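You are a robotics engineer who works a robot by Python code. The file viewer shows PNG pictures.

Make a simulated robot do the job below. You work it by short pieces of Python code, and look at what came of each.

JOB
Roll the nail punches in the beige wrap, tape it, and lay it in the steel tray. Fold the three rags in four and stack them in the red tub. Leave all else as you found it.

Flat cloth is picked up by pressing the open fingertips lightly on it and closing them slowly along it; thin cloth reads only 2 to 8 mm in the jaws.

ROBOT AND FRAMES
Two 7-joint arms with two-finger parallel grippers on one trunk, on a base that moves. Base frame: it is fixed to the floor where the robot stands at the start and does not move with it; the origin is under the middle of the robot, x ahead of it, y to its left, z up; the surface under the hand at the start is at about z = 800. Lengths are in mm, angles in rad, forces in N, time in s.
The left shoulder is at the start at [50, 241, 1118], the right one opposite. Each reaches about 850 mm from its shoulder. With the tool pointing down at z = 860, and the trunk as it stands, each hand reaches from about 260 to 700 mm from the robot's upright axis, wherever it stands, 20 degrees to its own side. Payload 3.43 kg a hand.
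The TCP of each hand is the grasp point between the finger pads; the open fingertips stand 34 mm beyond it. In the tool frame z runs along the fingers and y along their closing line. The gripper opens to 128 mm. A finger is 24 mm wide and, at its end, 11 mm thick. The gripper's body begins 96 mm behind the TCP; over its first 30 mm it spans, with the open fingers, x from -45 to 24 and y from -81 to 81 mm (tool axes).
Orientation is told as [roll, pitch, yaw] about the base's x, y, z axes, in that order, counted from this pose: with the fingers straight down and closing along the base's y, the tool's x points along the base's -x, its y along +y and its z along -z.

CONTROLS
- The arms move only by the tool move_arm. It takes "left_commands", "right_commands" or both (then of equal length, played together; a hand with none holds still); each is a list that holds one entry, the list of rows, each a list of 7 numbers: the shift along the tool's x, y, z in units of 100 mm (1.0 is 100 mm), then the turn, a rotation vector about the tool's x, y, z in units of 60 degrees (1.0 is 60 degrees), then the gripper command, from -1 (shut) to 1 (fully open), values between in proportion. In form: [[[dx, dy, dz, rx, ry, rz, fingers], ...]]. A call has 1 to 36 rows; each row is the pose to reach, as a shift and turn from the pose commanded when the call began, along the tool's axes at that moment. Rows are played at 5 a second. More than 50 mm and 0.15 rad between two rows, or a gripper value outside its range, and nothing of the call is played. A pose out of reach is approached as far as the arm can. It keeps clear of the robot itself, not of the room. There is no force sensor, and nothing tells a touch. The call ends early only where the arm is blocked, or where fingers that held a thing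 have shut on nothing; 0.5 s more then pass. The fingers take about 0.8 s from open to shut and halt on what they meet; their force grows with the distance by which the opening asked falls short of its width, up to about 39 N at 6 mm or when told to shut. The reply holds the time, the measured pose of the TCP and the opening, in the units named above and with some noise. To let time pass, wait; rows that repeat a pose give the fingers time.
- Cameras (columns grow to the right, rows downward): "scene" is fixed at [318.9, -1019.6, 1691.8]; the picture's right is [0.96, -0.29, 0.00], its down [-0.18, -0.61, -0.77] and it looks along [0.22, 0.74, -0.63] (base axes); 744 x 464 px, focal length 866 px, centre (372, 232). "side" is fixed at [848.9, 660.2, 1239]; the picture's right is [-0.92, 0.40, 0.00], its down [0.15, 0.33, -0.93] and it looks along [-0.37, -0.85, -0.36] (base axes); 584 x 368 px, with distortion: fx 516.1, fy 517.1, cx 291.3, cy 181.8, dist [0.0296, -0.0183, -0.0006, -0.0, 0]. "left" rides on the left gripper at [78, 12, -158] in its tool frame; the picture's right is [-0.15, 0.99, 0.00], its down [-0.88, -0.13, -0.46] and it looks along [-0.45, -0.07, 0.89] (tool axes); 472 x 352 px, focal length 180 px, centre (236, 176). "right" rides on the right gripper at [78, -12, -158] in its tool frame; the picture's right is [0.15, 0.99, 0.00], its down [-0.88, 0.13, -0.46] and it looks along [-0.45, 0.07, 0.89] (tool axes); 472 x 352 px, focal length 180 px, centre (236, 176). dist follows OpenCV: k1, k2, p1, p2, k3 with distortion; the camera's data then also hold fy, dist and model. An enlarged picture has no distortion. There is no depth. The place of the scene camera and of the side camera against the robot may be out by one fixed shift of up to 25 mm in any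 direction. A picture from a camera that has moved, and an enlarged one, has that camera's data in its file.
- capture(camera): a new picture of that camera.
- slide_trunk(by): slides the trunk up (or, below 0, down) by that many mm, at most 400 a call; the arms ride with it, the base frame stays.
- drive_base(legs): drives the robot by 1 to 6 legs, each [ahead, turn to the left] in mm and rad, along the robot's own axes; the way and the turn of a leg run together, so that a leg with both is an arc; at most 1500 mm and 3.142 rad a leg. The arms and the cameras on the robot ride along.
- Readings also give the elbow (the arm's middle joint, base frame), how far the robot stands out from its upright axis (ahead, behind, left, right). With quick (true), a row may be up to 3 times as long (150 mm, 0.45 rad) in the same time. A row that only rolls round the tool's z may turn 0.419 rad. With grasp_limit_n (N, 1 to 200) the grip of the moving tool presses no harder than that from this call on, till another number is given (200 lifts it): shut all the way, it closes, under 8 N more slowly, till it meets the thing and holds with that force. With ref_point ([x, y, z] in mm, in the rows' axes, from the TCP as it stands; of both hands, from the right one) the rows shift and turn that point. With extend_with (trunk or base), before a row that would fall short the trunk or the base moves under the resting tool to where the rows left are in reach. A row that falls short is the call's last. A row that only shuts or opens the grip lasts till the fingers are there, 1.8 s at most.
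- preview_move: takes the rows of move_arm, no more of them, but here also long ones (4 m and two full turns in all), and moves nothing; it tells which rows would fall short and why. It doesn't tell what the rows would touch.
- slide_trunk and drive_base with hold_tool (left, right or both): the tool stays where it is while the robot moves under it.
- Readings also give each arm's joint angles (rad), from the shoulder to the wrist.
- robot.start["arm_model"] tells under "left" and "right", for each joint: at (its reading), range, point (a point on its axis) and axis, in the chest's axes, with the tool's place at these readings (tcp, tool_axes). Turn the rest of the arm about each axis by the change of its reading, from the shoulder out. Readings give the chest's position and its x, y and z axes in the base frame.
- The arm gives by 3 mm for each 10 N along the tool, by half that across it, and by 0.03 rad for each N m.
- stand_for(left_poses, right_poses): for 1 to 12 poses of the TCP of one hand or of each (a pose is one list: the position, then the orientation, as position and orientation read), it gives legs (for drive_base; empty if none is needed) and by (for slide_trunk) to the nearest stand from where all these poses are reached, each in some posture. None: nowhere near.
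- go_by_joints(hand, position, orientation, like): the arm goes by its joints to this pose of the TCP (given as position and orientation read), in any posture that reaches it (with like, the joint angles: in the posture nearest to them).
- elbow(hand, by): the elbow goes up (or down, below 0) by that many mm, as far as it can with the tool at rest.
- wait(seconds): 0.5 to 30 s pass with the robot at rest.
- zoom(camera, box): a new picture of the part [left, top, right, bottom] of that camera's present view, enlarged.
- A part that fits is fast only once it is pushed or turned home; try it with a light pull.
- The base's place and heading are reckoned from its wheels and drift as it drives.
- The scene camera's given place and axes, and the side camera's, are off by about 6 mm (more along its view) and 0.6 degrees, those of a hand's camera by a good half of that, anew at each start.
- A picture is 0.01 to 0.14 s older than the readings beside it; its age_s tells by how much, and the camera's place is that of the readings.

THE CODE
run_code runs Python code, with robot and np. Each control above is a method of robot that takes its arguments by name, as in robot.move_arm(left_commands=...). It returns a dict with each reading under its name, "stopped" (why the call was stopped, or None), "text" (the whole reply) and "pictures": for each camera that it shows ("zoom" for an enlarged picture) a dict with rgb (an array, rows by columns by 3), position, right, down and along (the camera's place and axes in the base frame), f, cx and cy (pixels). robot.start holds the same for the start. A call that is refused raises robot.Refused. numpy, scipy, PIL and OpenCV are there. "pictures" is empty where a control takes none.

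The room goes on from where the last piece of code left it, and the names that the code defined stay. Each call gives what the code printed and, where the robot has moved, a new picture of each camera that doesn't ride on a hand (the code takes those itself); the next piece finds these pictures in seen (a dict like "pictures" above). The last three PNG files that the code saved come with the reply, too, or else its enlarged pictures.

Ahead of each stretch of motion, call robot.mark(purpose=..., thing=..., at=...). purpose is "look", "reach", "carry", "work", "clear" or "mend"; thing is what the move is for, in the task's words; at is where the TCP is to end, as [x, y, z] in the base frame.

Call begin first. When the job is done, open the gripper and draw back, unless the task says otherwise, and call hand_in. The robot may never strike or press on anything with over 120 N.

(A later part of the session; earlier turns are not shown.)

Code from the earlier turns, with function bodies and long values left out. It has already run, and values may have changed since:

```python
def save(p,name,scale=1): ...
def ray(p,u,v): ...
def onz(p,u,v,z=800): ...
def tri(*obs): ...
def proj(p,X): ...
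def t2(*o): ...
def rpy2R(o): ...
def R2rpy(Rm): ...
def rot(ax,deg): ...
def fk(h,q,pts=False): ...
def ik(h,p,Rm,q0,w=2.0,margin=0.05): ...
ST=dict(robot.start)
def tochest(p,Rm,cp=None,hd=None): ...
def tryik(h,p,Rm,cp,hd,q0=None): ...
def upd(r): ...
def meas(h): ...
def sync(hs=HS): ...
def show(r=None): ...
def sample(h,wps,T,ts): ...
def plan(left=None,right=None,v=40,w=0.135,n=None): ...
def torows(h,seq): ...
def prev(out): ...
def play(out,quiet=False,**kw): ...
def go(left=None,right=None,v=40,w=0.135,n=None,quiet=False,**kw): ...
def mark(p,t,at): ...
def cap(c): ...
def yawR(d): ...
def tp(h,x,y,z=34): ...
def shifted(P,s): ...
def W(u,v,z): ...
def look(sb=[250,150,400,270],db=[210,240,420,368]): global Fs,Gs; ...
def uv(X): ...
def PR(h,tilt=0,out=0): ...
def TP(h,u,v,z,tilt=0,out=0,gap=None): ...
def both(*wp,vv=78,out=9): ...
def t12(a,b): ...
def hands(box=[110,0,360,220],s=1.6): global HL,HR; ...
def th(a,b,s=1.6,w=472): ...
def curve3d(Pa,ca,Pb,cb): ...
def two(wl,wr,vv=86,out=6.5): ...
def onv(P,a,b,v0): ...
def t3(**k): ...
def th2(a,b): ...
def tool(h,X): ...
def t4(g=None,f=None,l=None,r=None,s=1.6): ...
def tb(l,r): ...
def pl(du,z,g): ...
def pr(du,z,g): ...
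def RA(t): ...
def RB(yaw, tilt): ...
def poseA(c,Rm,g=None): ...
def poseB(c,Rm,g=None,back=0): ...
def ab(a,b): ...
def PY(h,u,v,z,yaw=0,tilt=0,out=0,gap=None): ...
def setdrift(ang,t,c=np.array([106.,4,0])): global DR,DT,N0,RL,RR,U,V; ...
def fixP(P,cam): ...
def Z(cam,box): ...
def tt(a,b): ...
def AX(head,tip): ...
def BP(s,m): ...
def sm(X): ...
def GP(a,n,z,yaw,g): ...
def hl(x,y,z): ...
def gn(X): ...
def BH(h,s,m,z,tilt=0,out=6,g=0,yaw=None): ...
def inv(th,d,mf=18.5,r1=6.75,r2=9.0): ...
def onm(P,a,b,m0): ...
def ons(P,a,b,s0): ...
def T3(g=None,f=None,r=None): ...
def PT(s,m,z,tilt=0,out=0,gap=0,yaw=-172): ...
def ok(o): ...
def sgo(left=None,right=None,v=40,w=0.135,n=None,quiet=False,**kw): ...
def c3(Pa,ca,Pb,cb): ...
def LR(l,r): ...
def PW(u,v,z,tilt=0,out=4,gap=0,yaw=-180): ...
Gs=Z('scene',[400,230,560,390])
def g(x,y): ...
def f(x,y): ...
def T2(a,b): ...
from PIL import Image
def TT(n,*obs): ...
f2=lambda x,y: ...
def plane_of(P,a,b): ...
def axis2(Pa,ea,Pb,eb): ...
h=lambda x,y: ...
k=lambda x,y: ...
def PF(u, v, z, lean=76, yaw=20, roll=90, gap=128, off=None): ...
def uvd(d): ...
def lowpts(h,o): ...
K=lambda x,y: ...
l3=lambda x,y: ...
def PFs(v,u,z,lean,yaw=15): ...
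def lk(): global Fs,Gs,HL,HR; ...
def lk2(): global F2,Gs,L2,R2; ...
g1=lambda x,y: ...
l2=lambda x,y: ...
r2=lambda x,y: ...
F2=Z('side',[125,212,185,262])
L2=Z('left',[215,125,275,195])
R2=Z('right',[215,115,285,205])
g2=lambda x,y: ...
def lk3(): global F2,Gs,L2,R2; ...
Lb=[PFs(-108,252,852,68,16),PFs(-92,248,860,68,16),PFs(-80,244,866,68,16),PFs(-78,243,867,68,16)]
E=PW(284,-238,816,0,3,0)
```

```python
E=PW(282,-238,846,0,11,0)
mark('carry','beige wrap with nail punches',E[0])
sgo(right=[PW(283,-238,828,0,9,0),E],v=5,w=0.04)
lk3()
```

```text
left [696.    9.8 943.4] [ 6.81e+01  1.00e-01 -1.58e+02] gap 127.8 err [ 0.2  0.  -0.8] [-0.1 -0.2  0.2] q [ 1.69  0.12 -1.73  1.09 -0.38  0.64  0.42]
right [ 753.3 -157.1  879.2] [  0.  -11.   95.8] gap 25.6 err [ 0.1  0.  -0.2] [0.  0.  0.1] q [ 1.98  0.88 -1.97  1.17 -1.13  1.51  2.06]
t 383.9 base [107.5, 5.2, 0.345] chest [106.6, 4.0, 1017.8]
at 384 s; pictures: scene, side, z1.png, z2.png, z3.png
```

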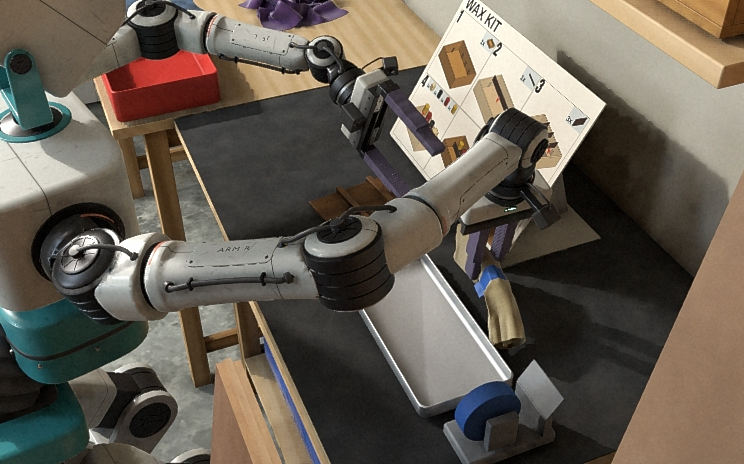

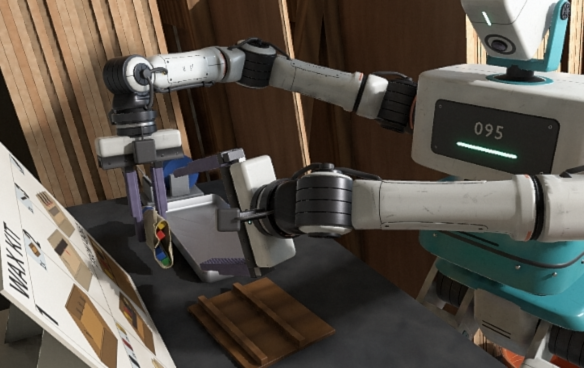

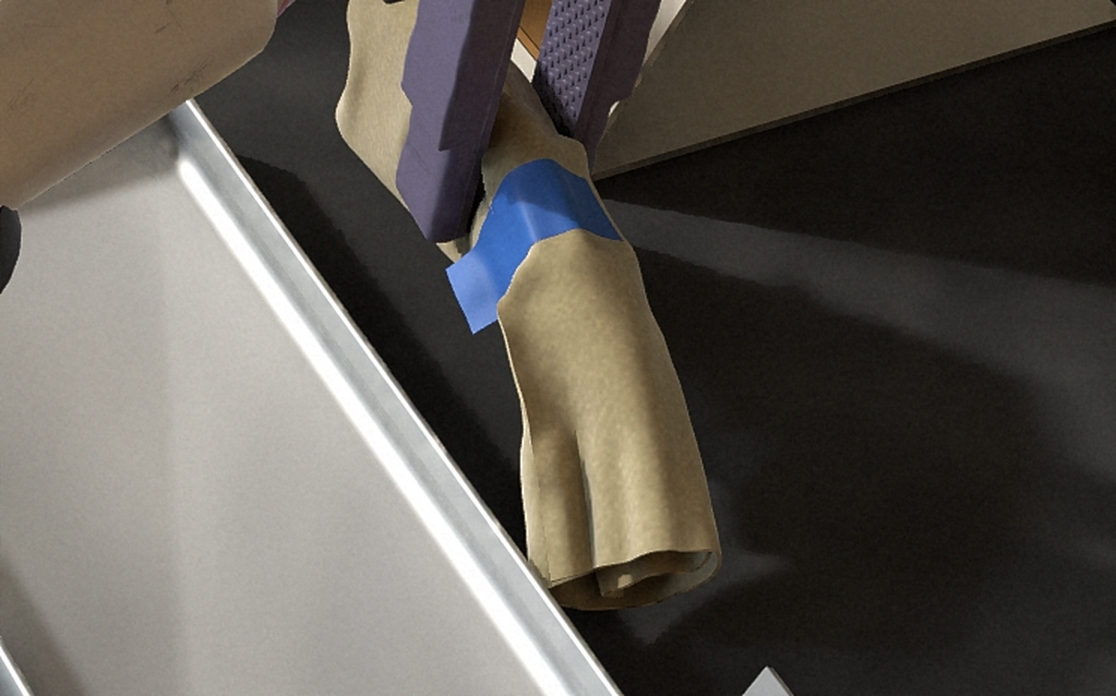

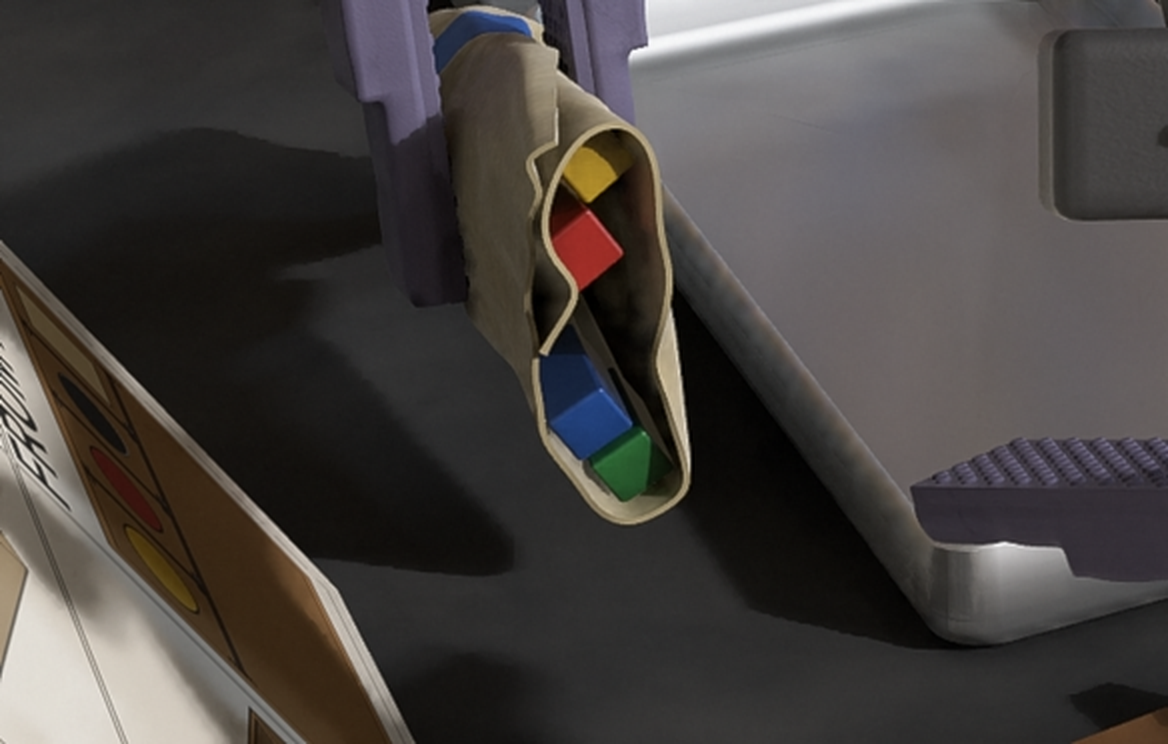

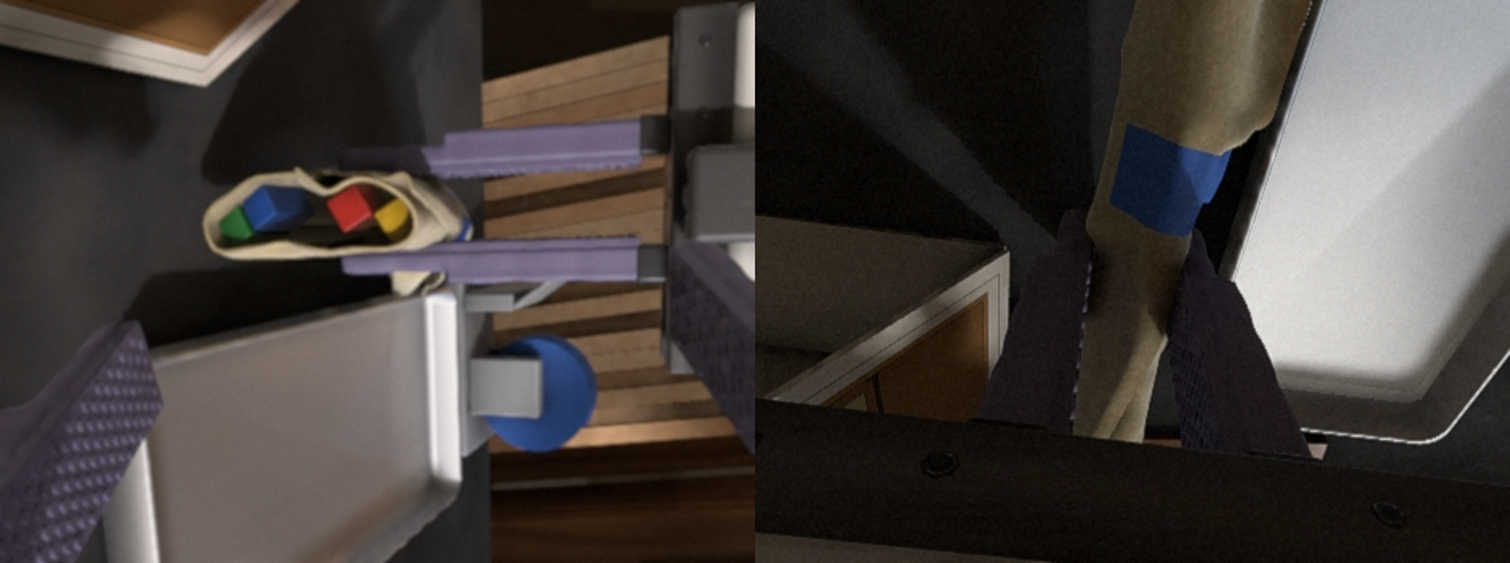

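```python
TT('mouth bottom',f2(628,523),l2(204,228))
TT('green low',f2(628,500),l2(220,226));TT('green top',f2(643,428),l2(252,226))
TT('blue low',f2(588,458),l2(243,207));TT('red low',f2(583,290),l2(327,206))
print('foot',onv(Gs,474/1.5,333/1.5,-288),onv(Gs,446/1.5,270/1.5,-264))
print('end', onv(Gs,620/1.5,608/1.5,-392),onv(Gs,620/1.5,608/1.5,-385),onv(Gs,670/1.5,551/1.5,-395))
Sx=Z('scene',[340,230,540,430]);save(Sx,'z1.png',1.5)
```

```text
mouth bottom [ 277.8 -183.8  813.5] [0.8, 0.8]
green low [ 277.9 -184.2  819.4] [0.3, 0.3]
green top [ 277.2 -169.7  842.9] [0.6, 0.6]
blue low [ 284.5 -184.9  830.1] [0.0, 0.0]
red low [ 283.2 -179.9  868.6] [0.3, 0.3]
foot [ 251.8 -288.   849.1] [ 255.7 -264.   850.1]
end [ 238.7 -392.   850.8] [ 243.6 -385.   841.9] [ 249.  -395.   870.2]
at 384 s; pictures: z1.png
```

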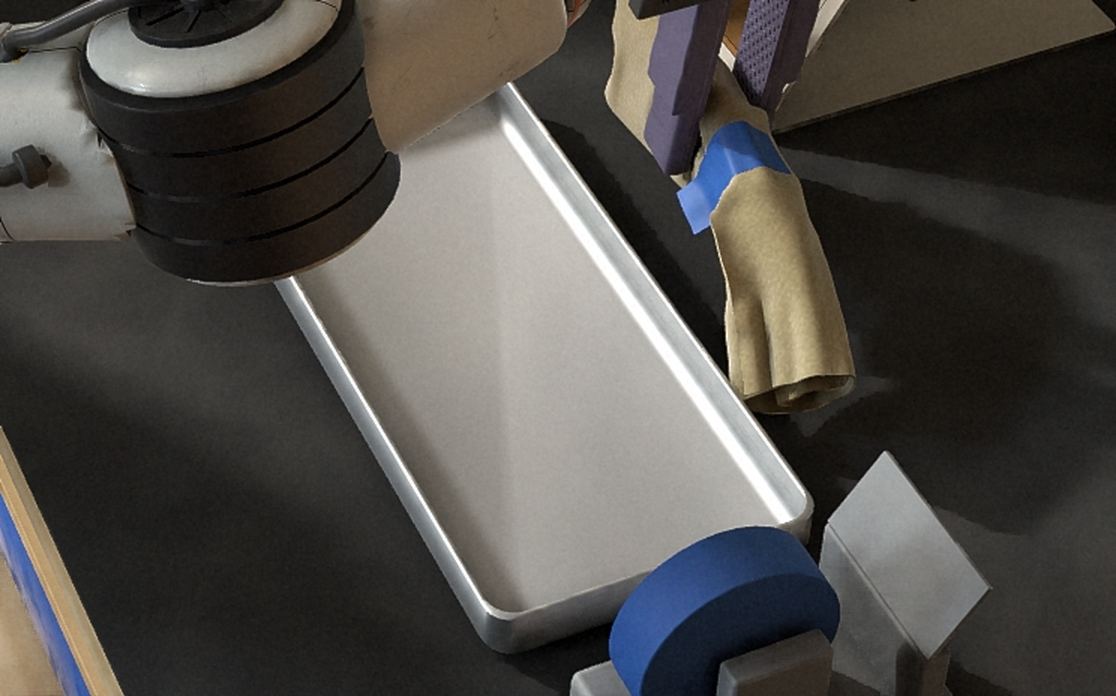

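```python
E=PW(152,-232,846,4,11,0)
mark('carry','beige wrap with nail punches',E[0])
sgo(right=[PW(274,-237,872,0,14,0),PW(215,-234,876,0,14,0),PW(156,-232,868,1,14,0),E],v=[8,13,13,8],w=0.05)
def lk4():
    global Gs,F2,L2,R2
    Gs=Z('scene',[350,235,520,415]);save(Gs,'z1.png',1.5)
    F2=Z('side',[150,185,270,290]);save(F2,'z2.png',2)
    L2=Z('left',[170,130,330,330]);R2=Z('right',[150,40,330,280])
    a=L2['rgb'];b=R2['rgb'];Image.fromarray(np.hstack([a,b])).resize((int(2*a.shape[1]*1.6),int(a.shape[0]*1.6))).save('z3.png')
lk4()
```

```text
left [696.    9.7 943.5] [ 6.81e+01  1.00e-01 -1.58e+02] gap 127.8 err [ 0.2 -0.1 -0.7] [-0.1 -0.2  0.2] q [ 1.69  0.12 -1.73  1.09 -0.38  0.64  0.42]
right [ 625.9 -164.7  878.4] [  4.  -11.2  95.1] gap 19.1 err [ 0.3 -0.8 -0.9] [ 0.3 -0.   0.1] q [ 2.12  1.18 -1.97  1.75 -1.16  1.55  2.37]
t 388.0 base [107.5, 5.1, 0.345] chest [106.6, 3.9, 1018.9]
at 388 s; pictures: scene, side, z1.png, z2.png, z3.png
```

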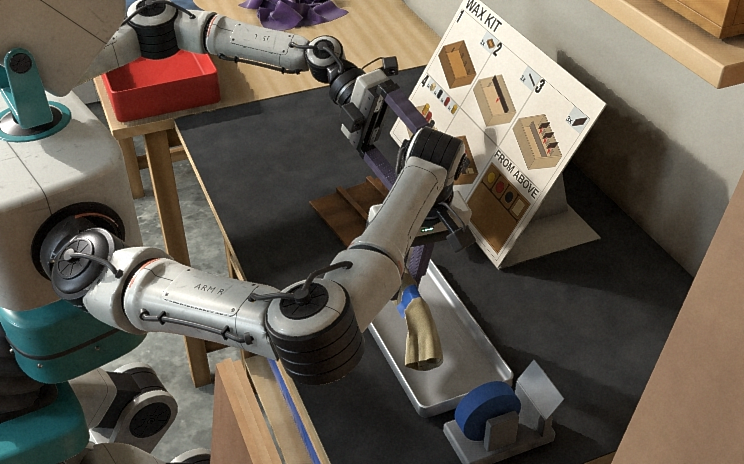

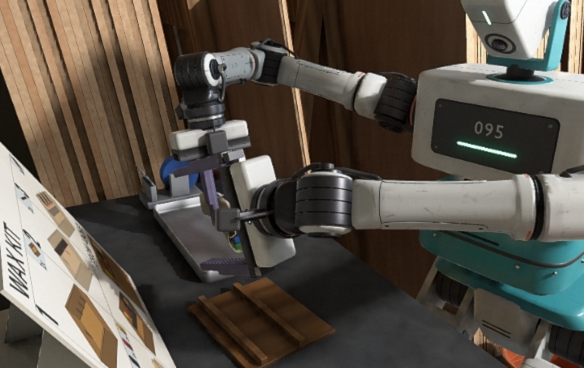

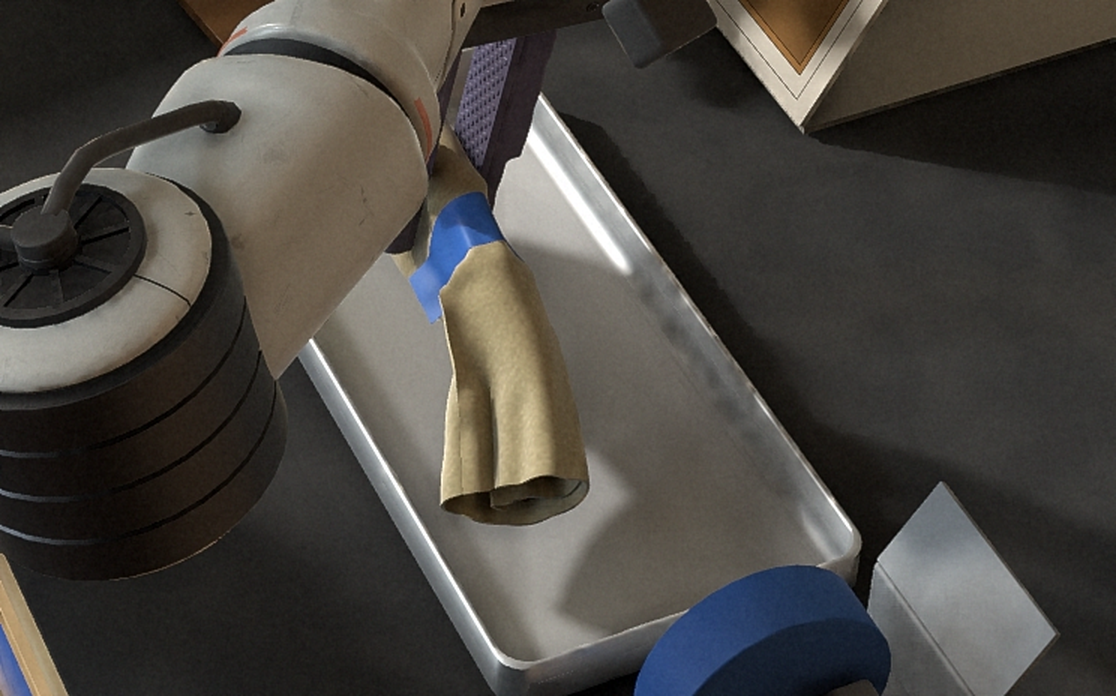

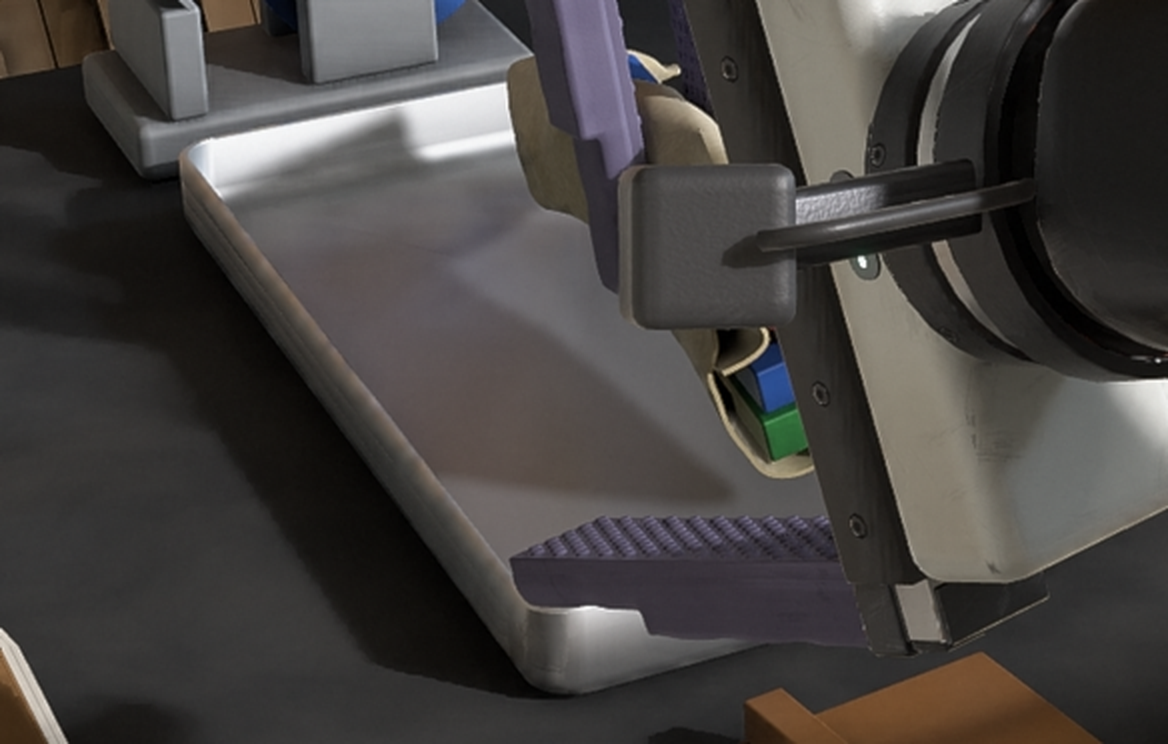

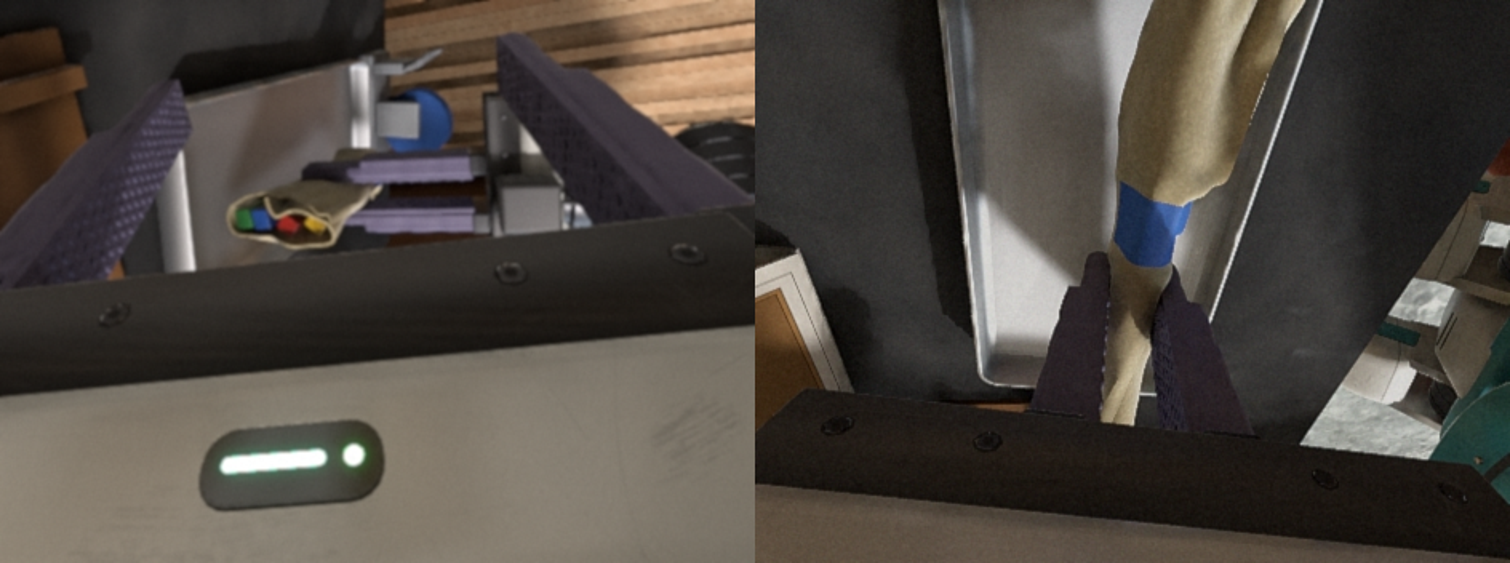

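```python
E=PW(160,-232,819.5,32,3,0)
mark('carry','beige wrap with nail punches',E[0])
sgo(right=[PW(147,-232,829,9,7,0),PW(153,-232,822,22,4,0),E],v=6,w=0.07,quiet=True)
print(ST['right_finger_gap'],meas('right')[0]-E[0])
B=PW(176,-250,885,2,6,62)
mark('clear','beige wrap with nail punches',B[0])
sgo(right=[PW(166,-232,821,29,3,30),PW(175,-232,823,22,3,46),PW(181,-232,824,11,3,64),PW(181,-236,850,5,4,64),B],v=[4,4,5,14,20],w=0.07,n=[3,2,3,2,2])
lk4()
```

```text
16.2 [ 0.33172443 -0.25721789  1.90588023]
left [695.8   9.7 943.5] [ 6.81e+01  1.00e-01 -1.58e+02] gap 127.8 err [ 0.  -0.1 -0.7] [-0.1 -0.2  0.2] q [ 1.69  0.12 -1.73  1.09 -0.38  0.64  0.42]
right [ 649.4 -177.4  918.4] [ 1.7 -6.2 95.8] gap 61.2 err [-0.4 -0.8 -0.4] [ 0.2 -0.3  0.2] q [ 2.23  1.09 -2.01  1.64 -1.17  1.65  2.33]
t 393.3 base [107.5, 5.1, 0.345] chest [106.4, 3.9, 1017.7]
at 393 s; pictures: scene, side, z1.png, z2.png, z3.png
```

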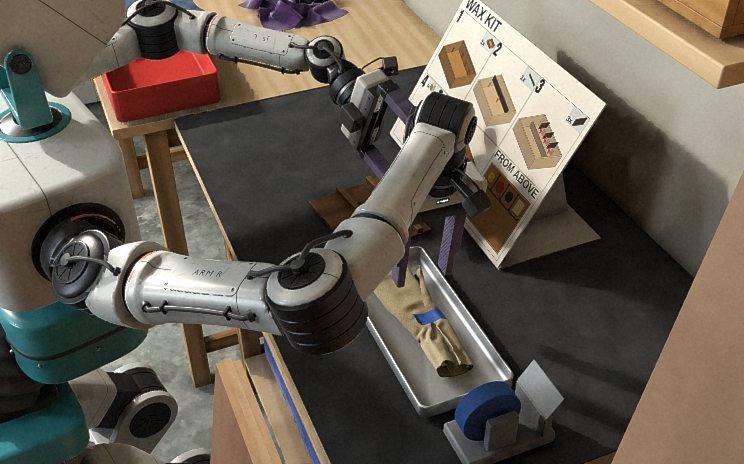

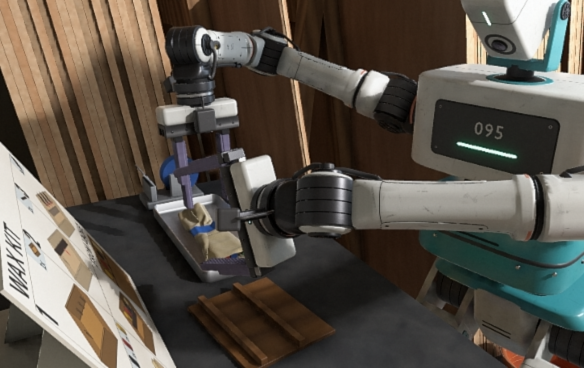

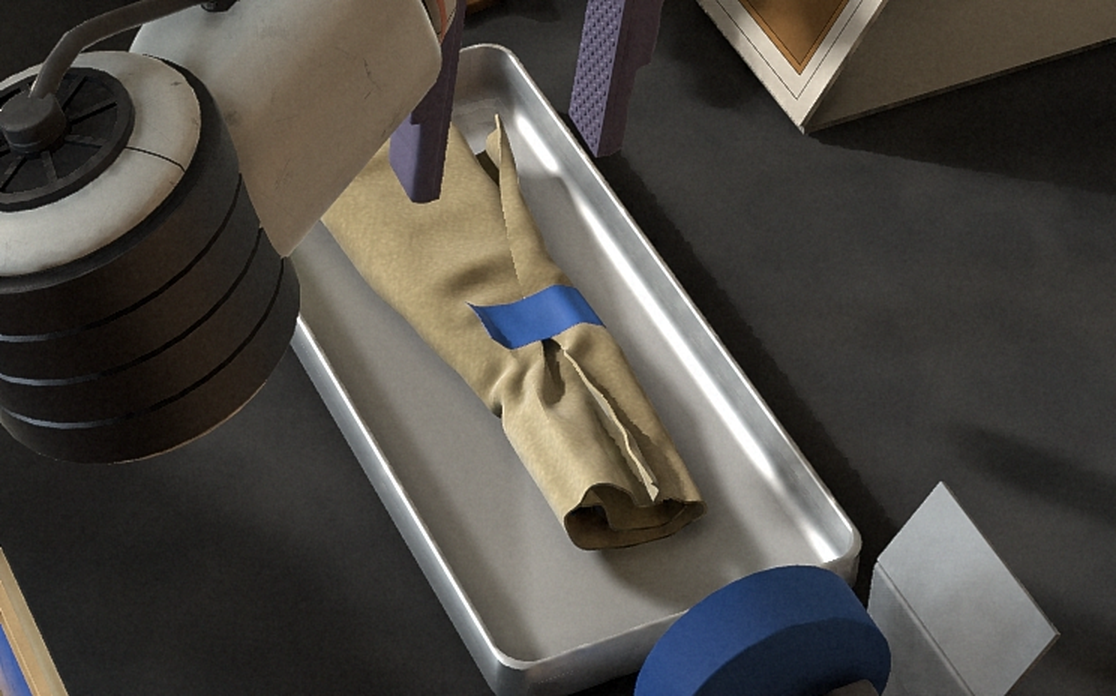

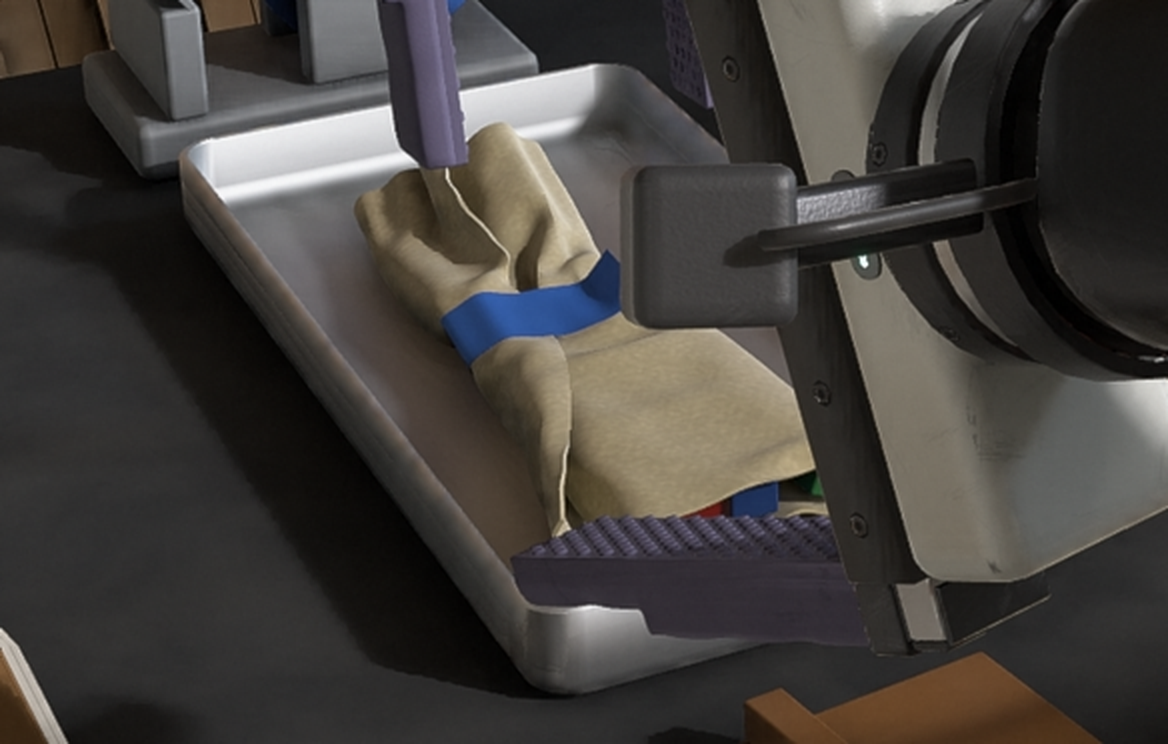

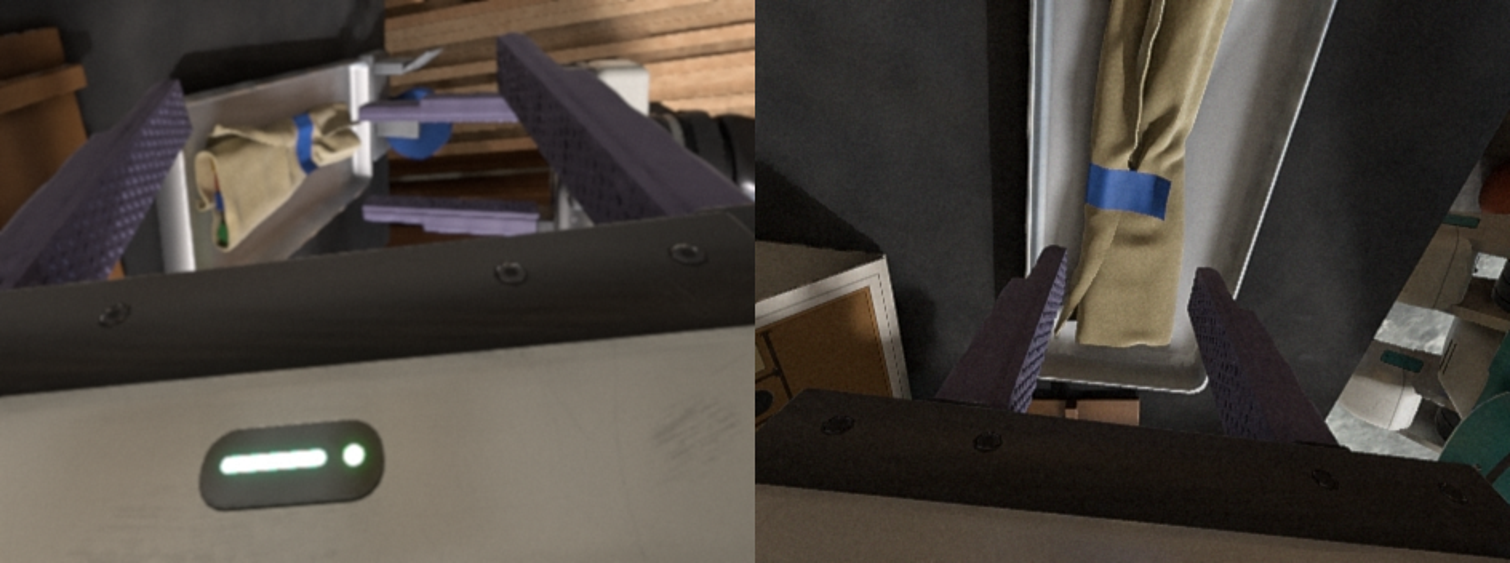

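```python
G2=Z('scene',[405,292,455,342]);save(G2,'z1.png',1.5)
F2=Z('side',[180,210,230,248]);save(F2,'z2.png',2)
L2=Z('left',[200,170,310,280]);R2=Z('right',[205,110,285,200])
a=L2['rgb'];b=R2['rgb'];Image.fromarray(np.hstack([a,b])).resize((int(2*a.shape[1]*1.6),int(a.shape[0]*1.6))).save('z3.png')
```

```text
at 393 s; pictures: z1.png, z2.png, z3.png
```

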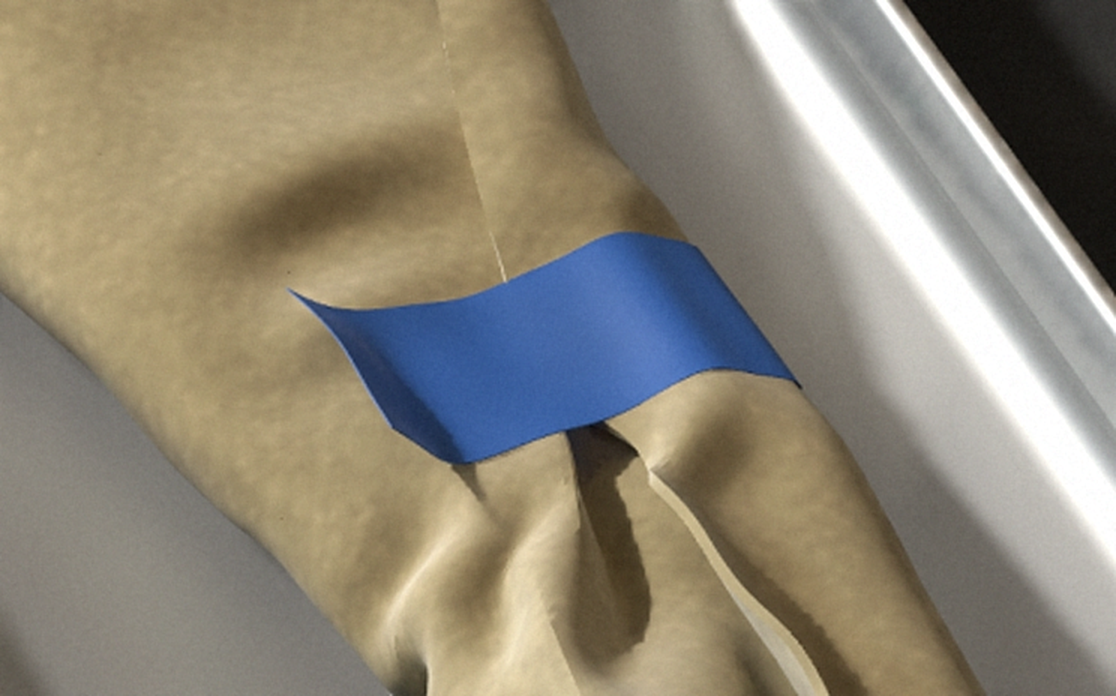

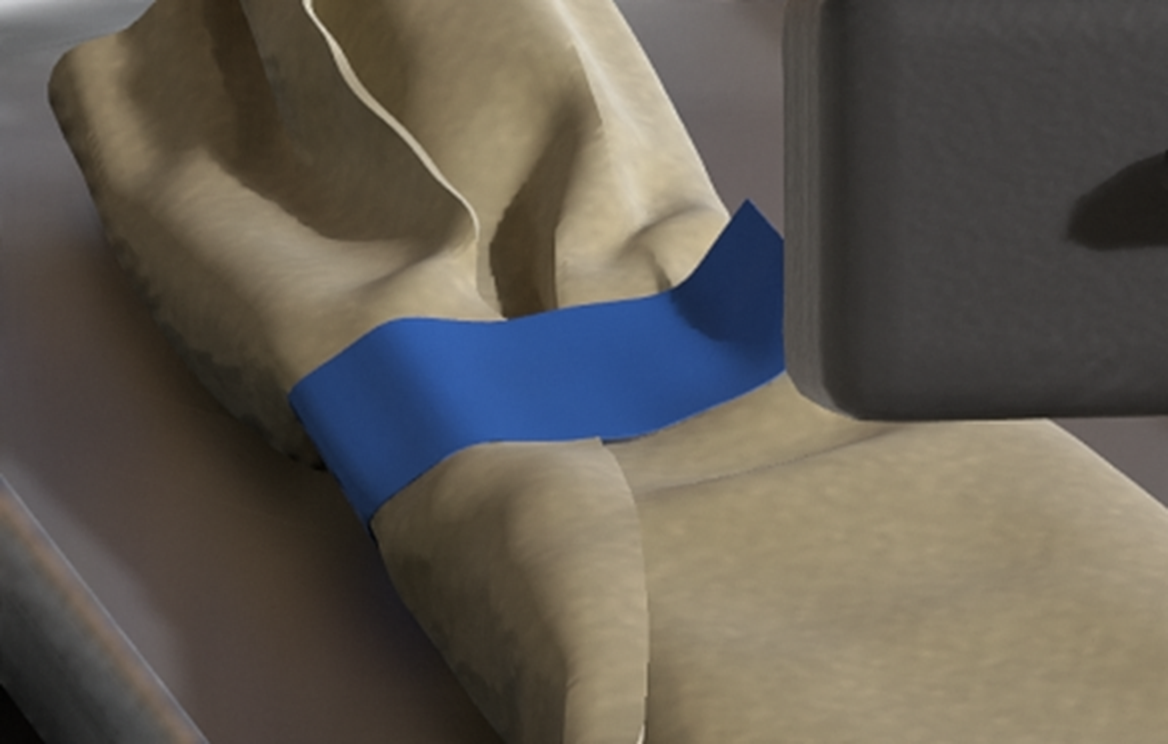

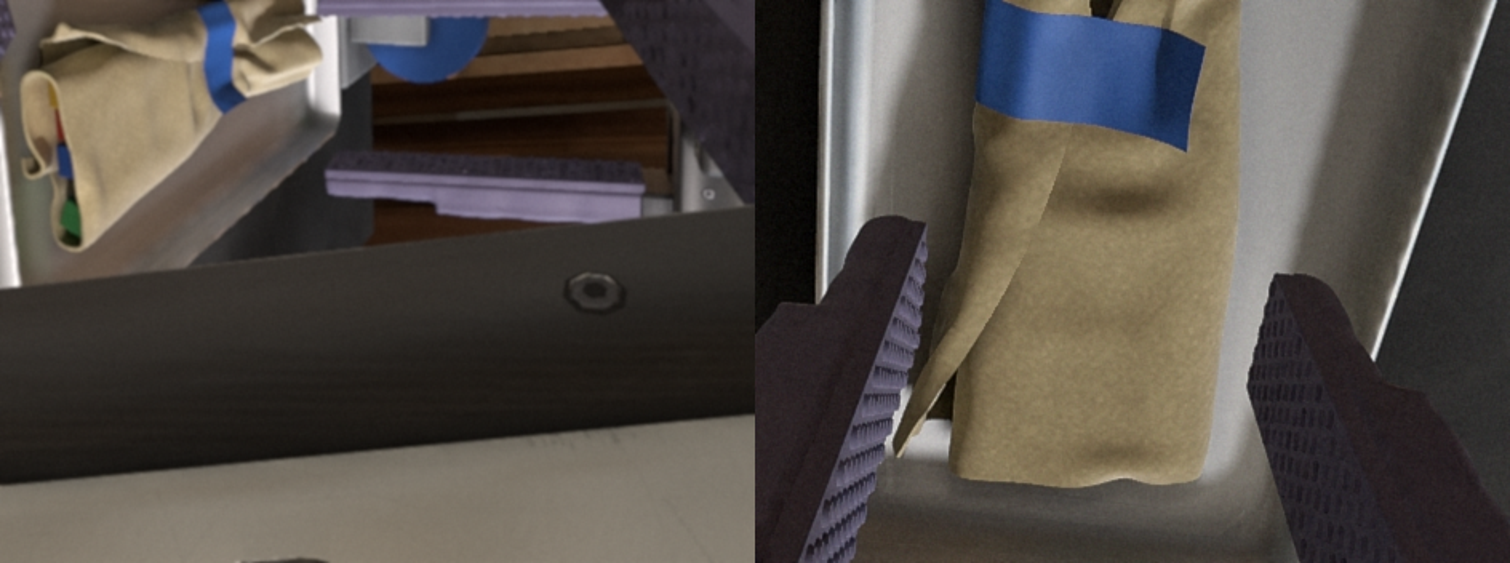

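```python
TT('foot -v',g2(391,428),f2(749,199),r2(1205,47))
TT('foot +v',g2(288,289),r2(1187,152),l2(223,111))
TT('root -v',g2(458,464),f2(672,290),r2(1168,30))
TT('seam -v',g2(604,423),f2(507,320),r2(1090,18))
TT('seam +v',g2(506,282),f2(600,438),r2(1070,122))
TT('ridge -v',g2(722,369),f2(405,318));TT('ridge +v',g2(628,233),f2(480,443))
TT('tail corner',(Gs,498/1.5,114/1.5),r2(899,455),l2(42,38))
TT('mouth far',r2(953,470),l2(33,72));TT('mouth near',r2(1203,478),l2(76,250))
```

```text
foot -v [ 155.  -287.5  831.1] [2.1, 1.3, 1.9]
foot +v [ 154.7 -264.6  830. ] [1.7, 2.5, 1.8]
root -v [ 162.7 -287.9  823.1] [2.2, 1.4, 2.3]
seam -v [ 179.3 -288.1  823.4] [1.8, 1.1, 1.9]
seam +v [ 179.4 -264.1  821.2] [2.0, 1.1, 1.8]
ridge -v [ 192.3 -286.2  826.4] [2.1, 2.1]
ridge +v [ 193.2 -262.3  823.9] [1.8, 1.8]
tail corner [ 212.8 -161.9  816.5] [4.6, 3.4, 2.2]
mouth far [ 197.5 -159.   811.6] [2.0, 2.0]
mouth near [ 128.  -169.2  815.5] [1.8, 1.8]
at 393 s; pictures: none, as the robot has not moved
```

```python
E=PW(156,-276,817.5,0,1,0)
mark('work','tape on the beige wrap',E[0])
sgo(right=[PW(180,-274,850,0,1,10),PW(178,-276,832,0,1,0),PW(174,-276,823,0,1,0),PW(157,-276,821.5,0,1,0),E],v=[12,8,6,5,3],quiet=True)
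print(meas('right')[0]-E[0],ST['right_finger_gap'])
B=PW(170,-262,885,0,6,0)
mark('clear','tape on the beige wrap',B[0])
sgo(right=[PW(156,-276,835,0,1,0),B],v=[12,25])
G2=Z('scene',[385,262,475,372]);save(G2,'z1.png',1.5)
F2=Z('side',[180,210,230,248]);save(F2,'z2.png',2)
R2=Z('right',[185,70,305,230]);save(R2,'z3.png',2.2)
```

```text
[0.43759353 0.03944839 0.70517836] 0.0
left [695.8   9.7 943.6] [ 6.81e+01  1.00e-01 -1.58e+02] gap 127.8 err [ 0.  -0.1 -0.6] [-0.1 -0.2  0.2] q [ 1.69  0.12 -1.73  1.09 -0.38  0.64  0.42]
right [ 644.2 -189.9  918.8] [ 0.  -6.2 96. ] gap 0.0 err [ 0.3 -0.6 -0. ] [0.2 0.  0.2] q [ 2.25  1.15 -2.01  1.7  -1.2   1.65  2.33]
t 398.1 base [107.5, 5.2, 0.345] chest [106.4, 3.9, 1017.5]
at 398 s; pictures: scene, side, z1.png, z2.png, z3.png
```

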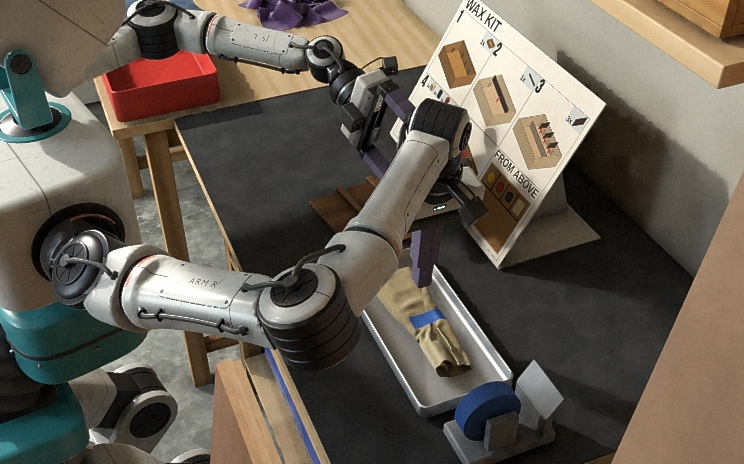

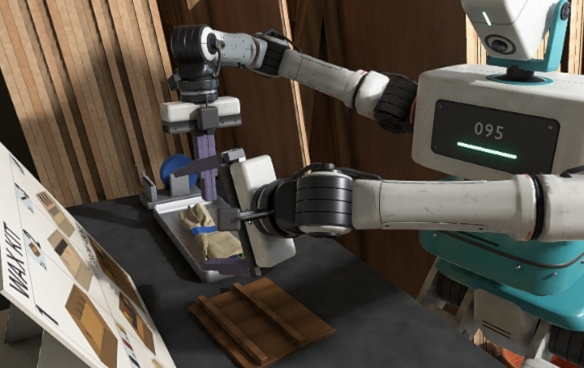

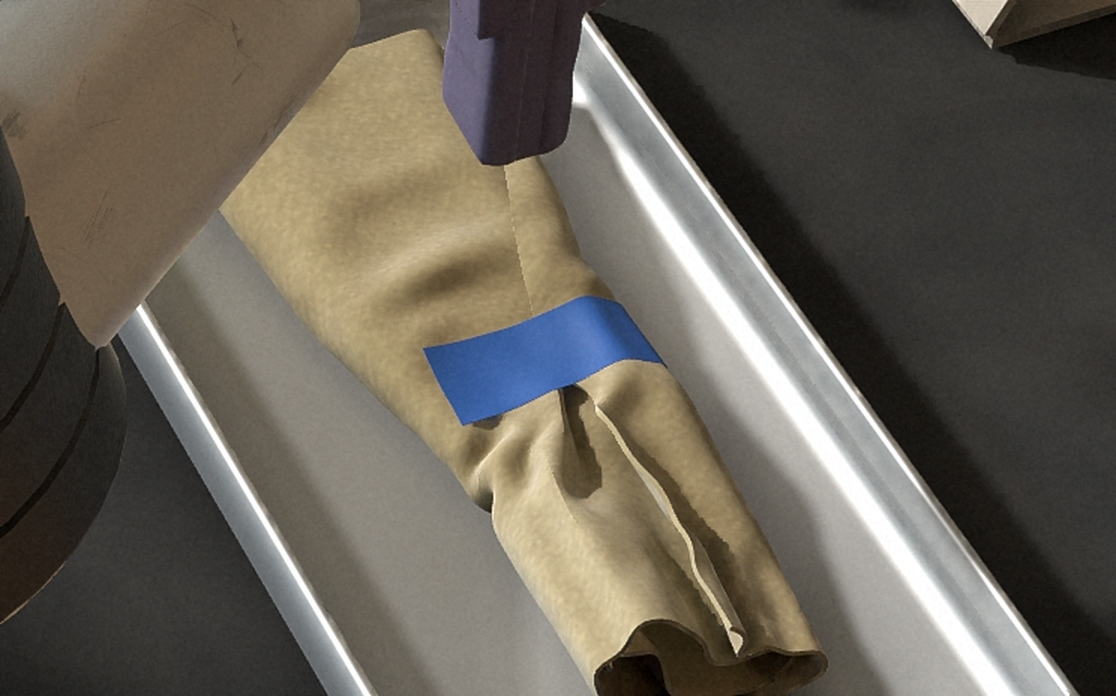

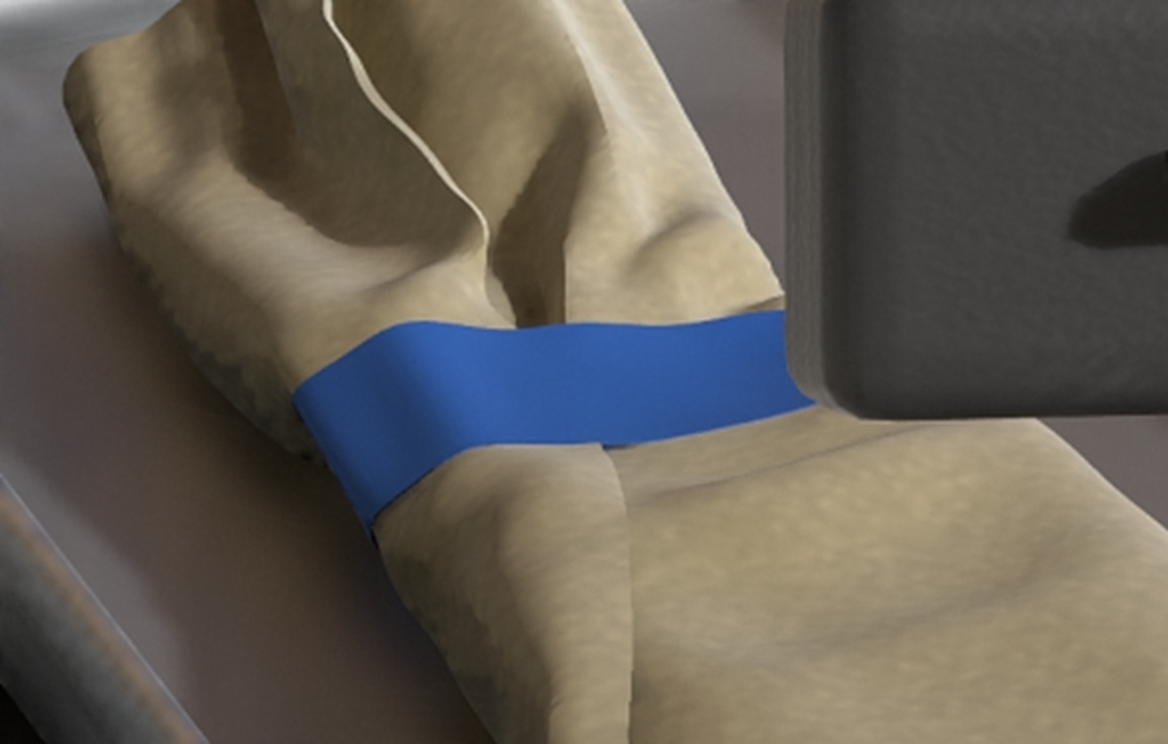

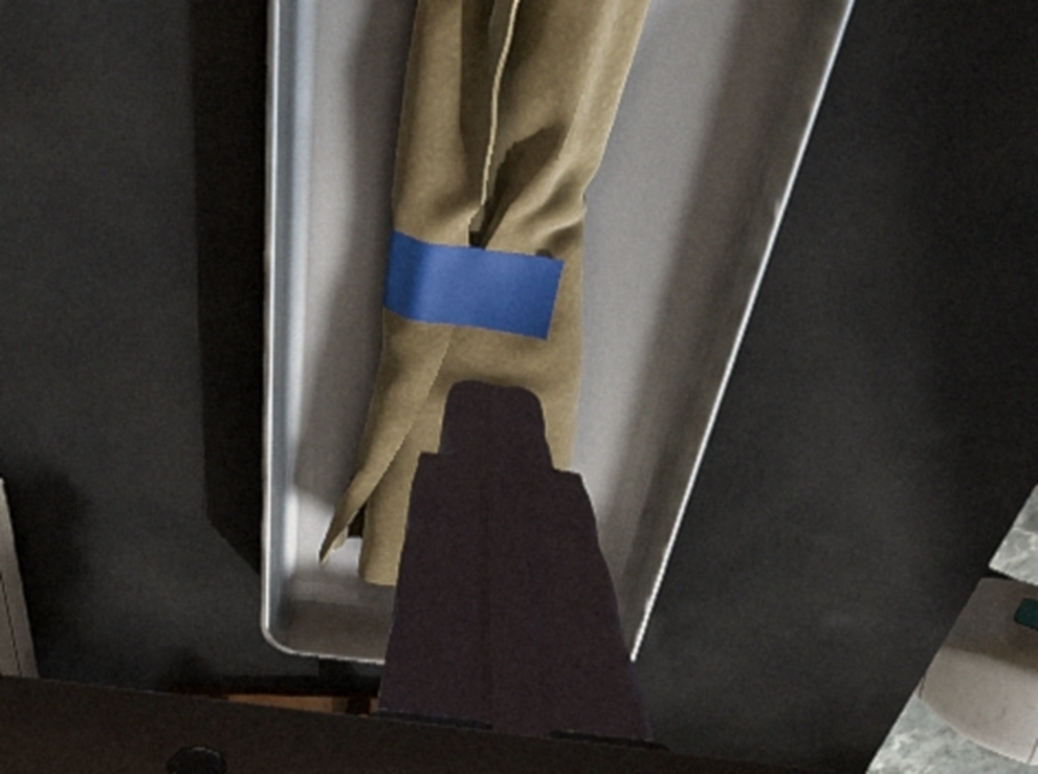

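```python
T1=Z('scene',[60,0,420,150]);save(T1,'z1.png',1.8)
sp=robot.start['pictures']
Image.fromarray(np.hstack([sp['left']['rgb'],sp['right']['rgb']])).resize((1510,563)).save('z2.png')
save(sp['scene'],'z3.png',1.5)
```

```text
at 398 s; pictures: z1.png, z2.png, z3.png
```

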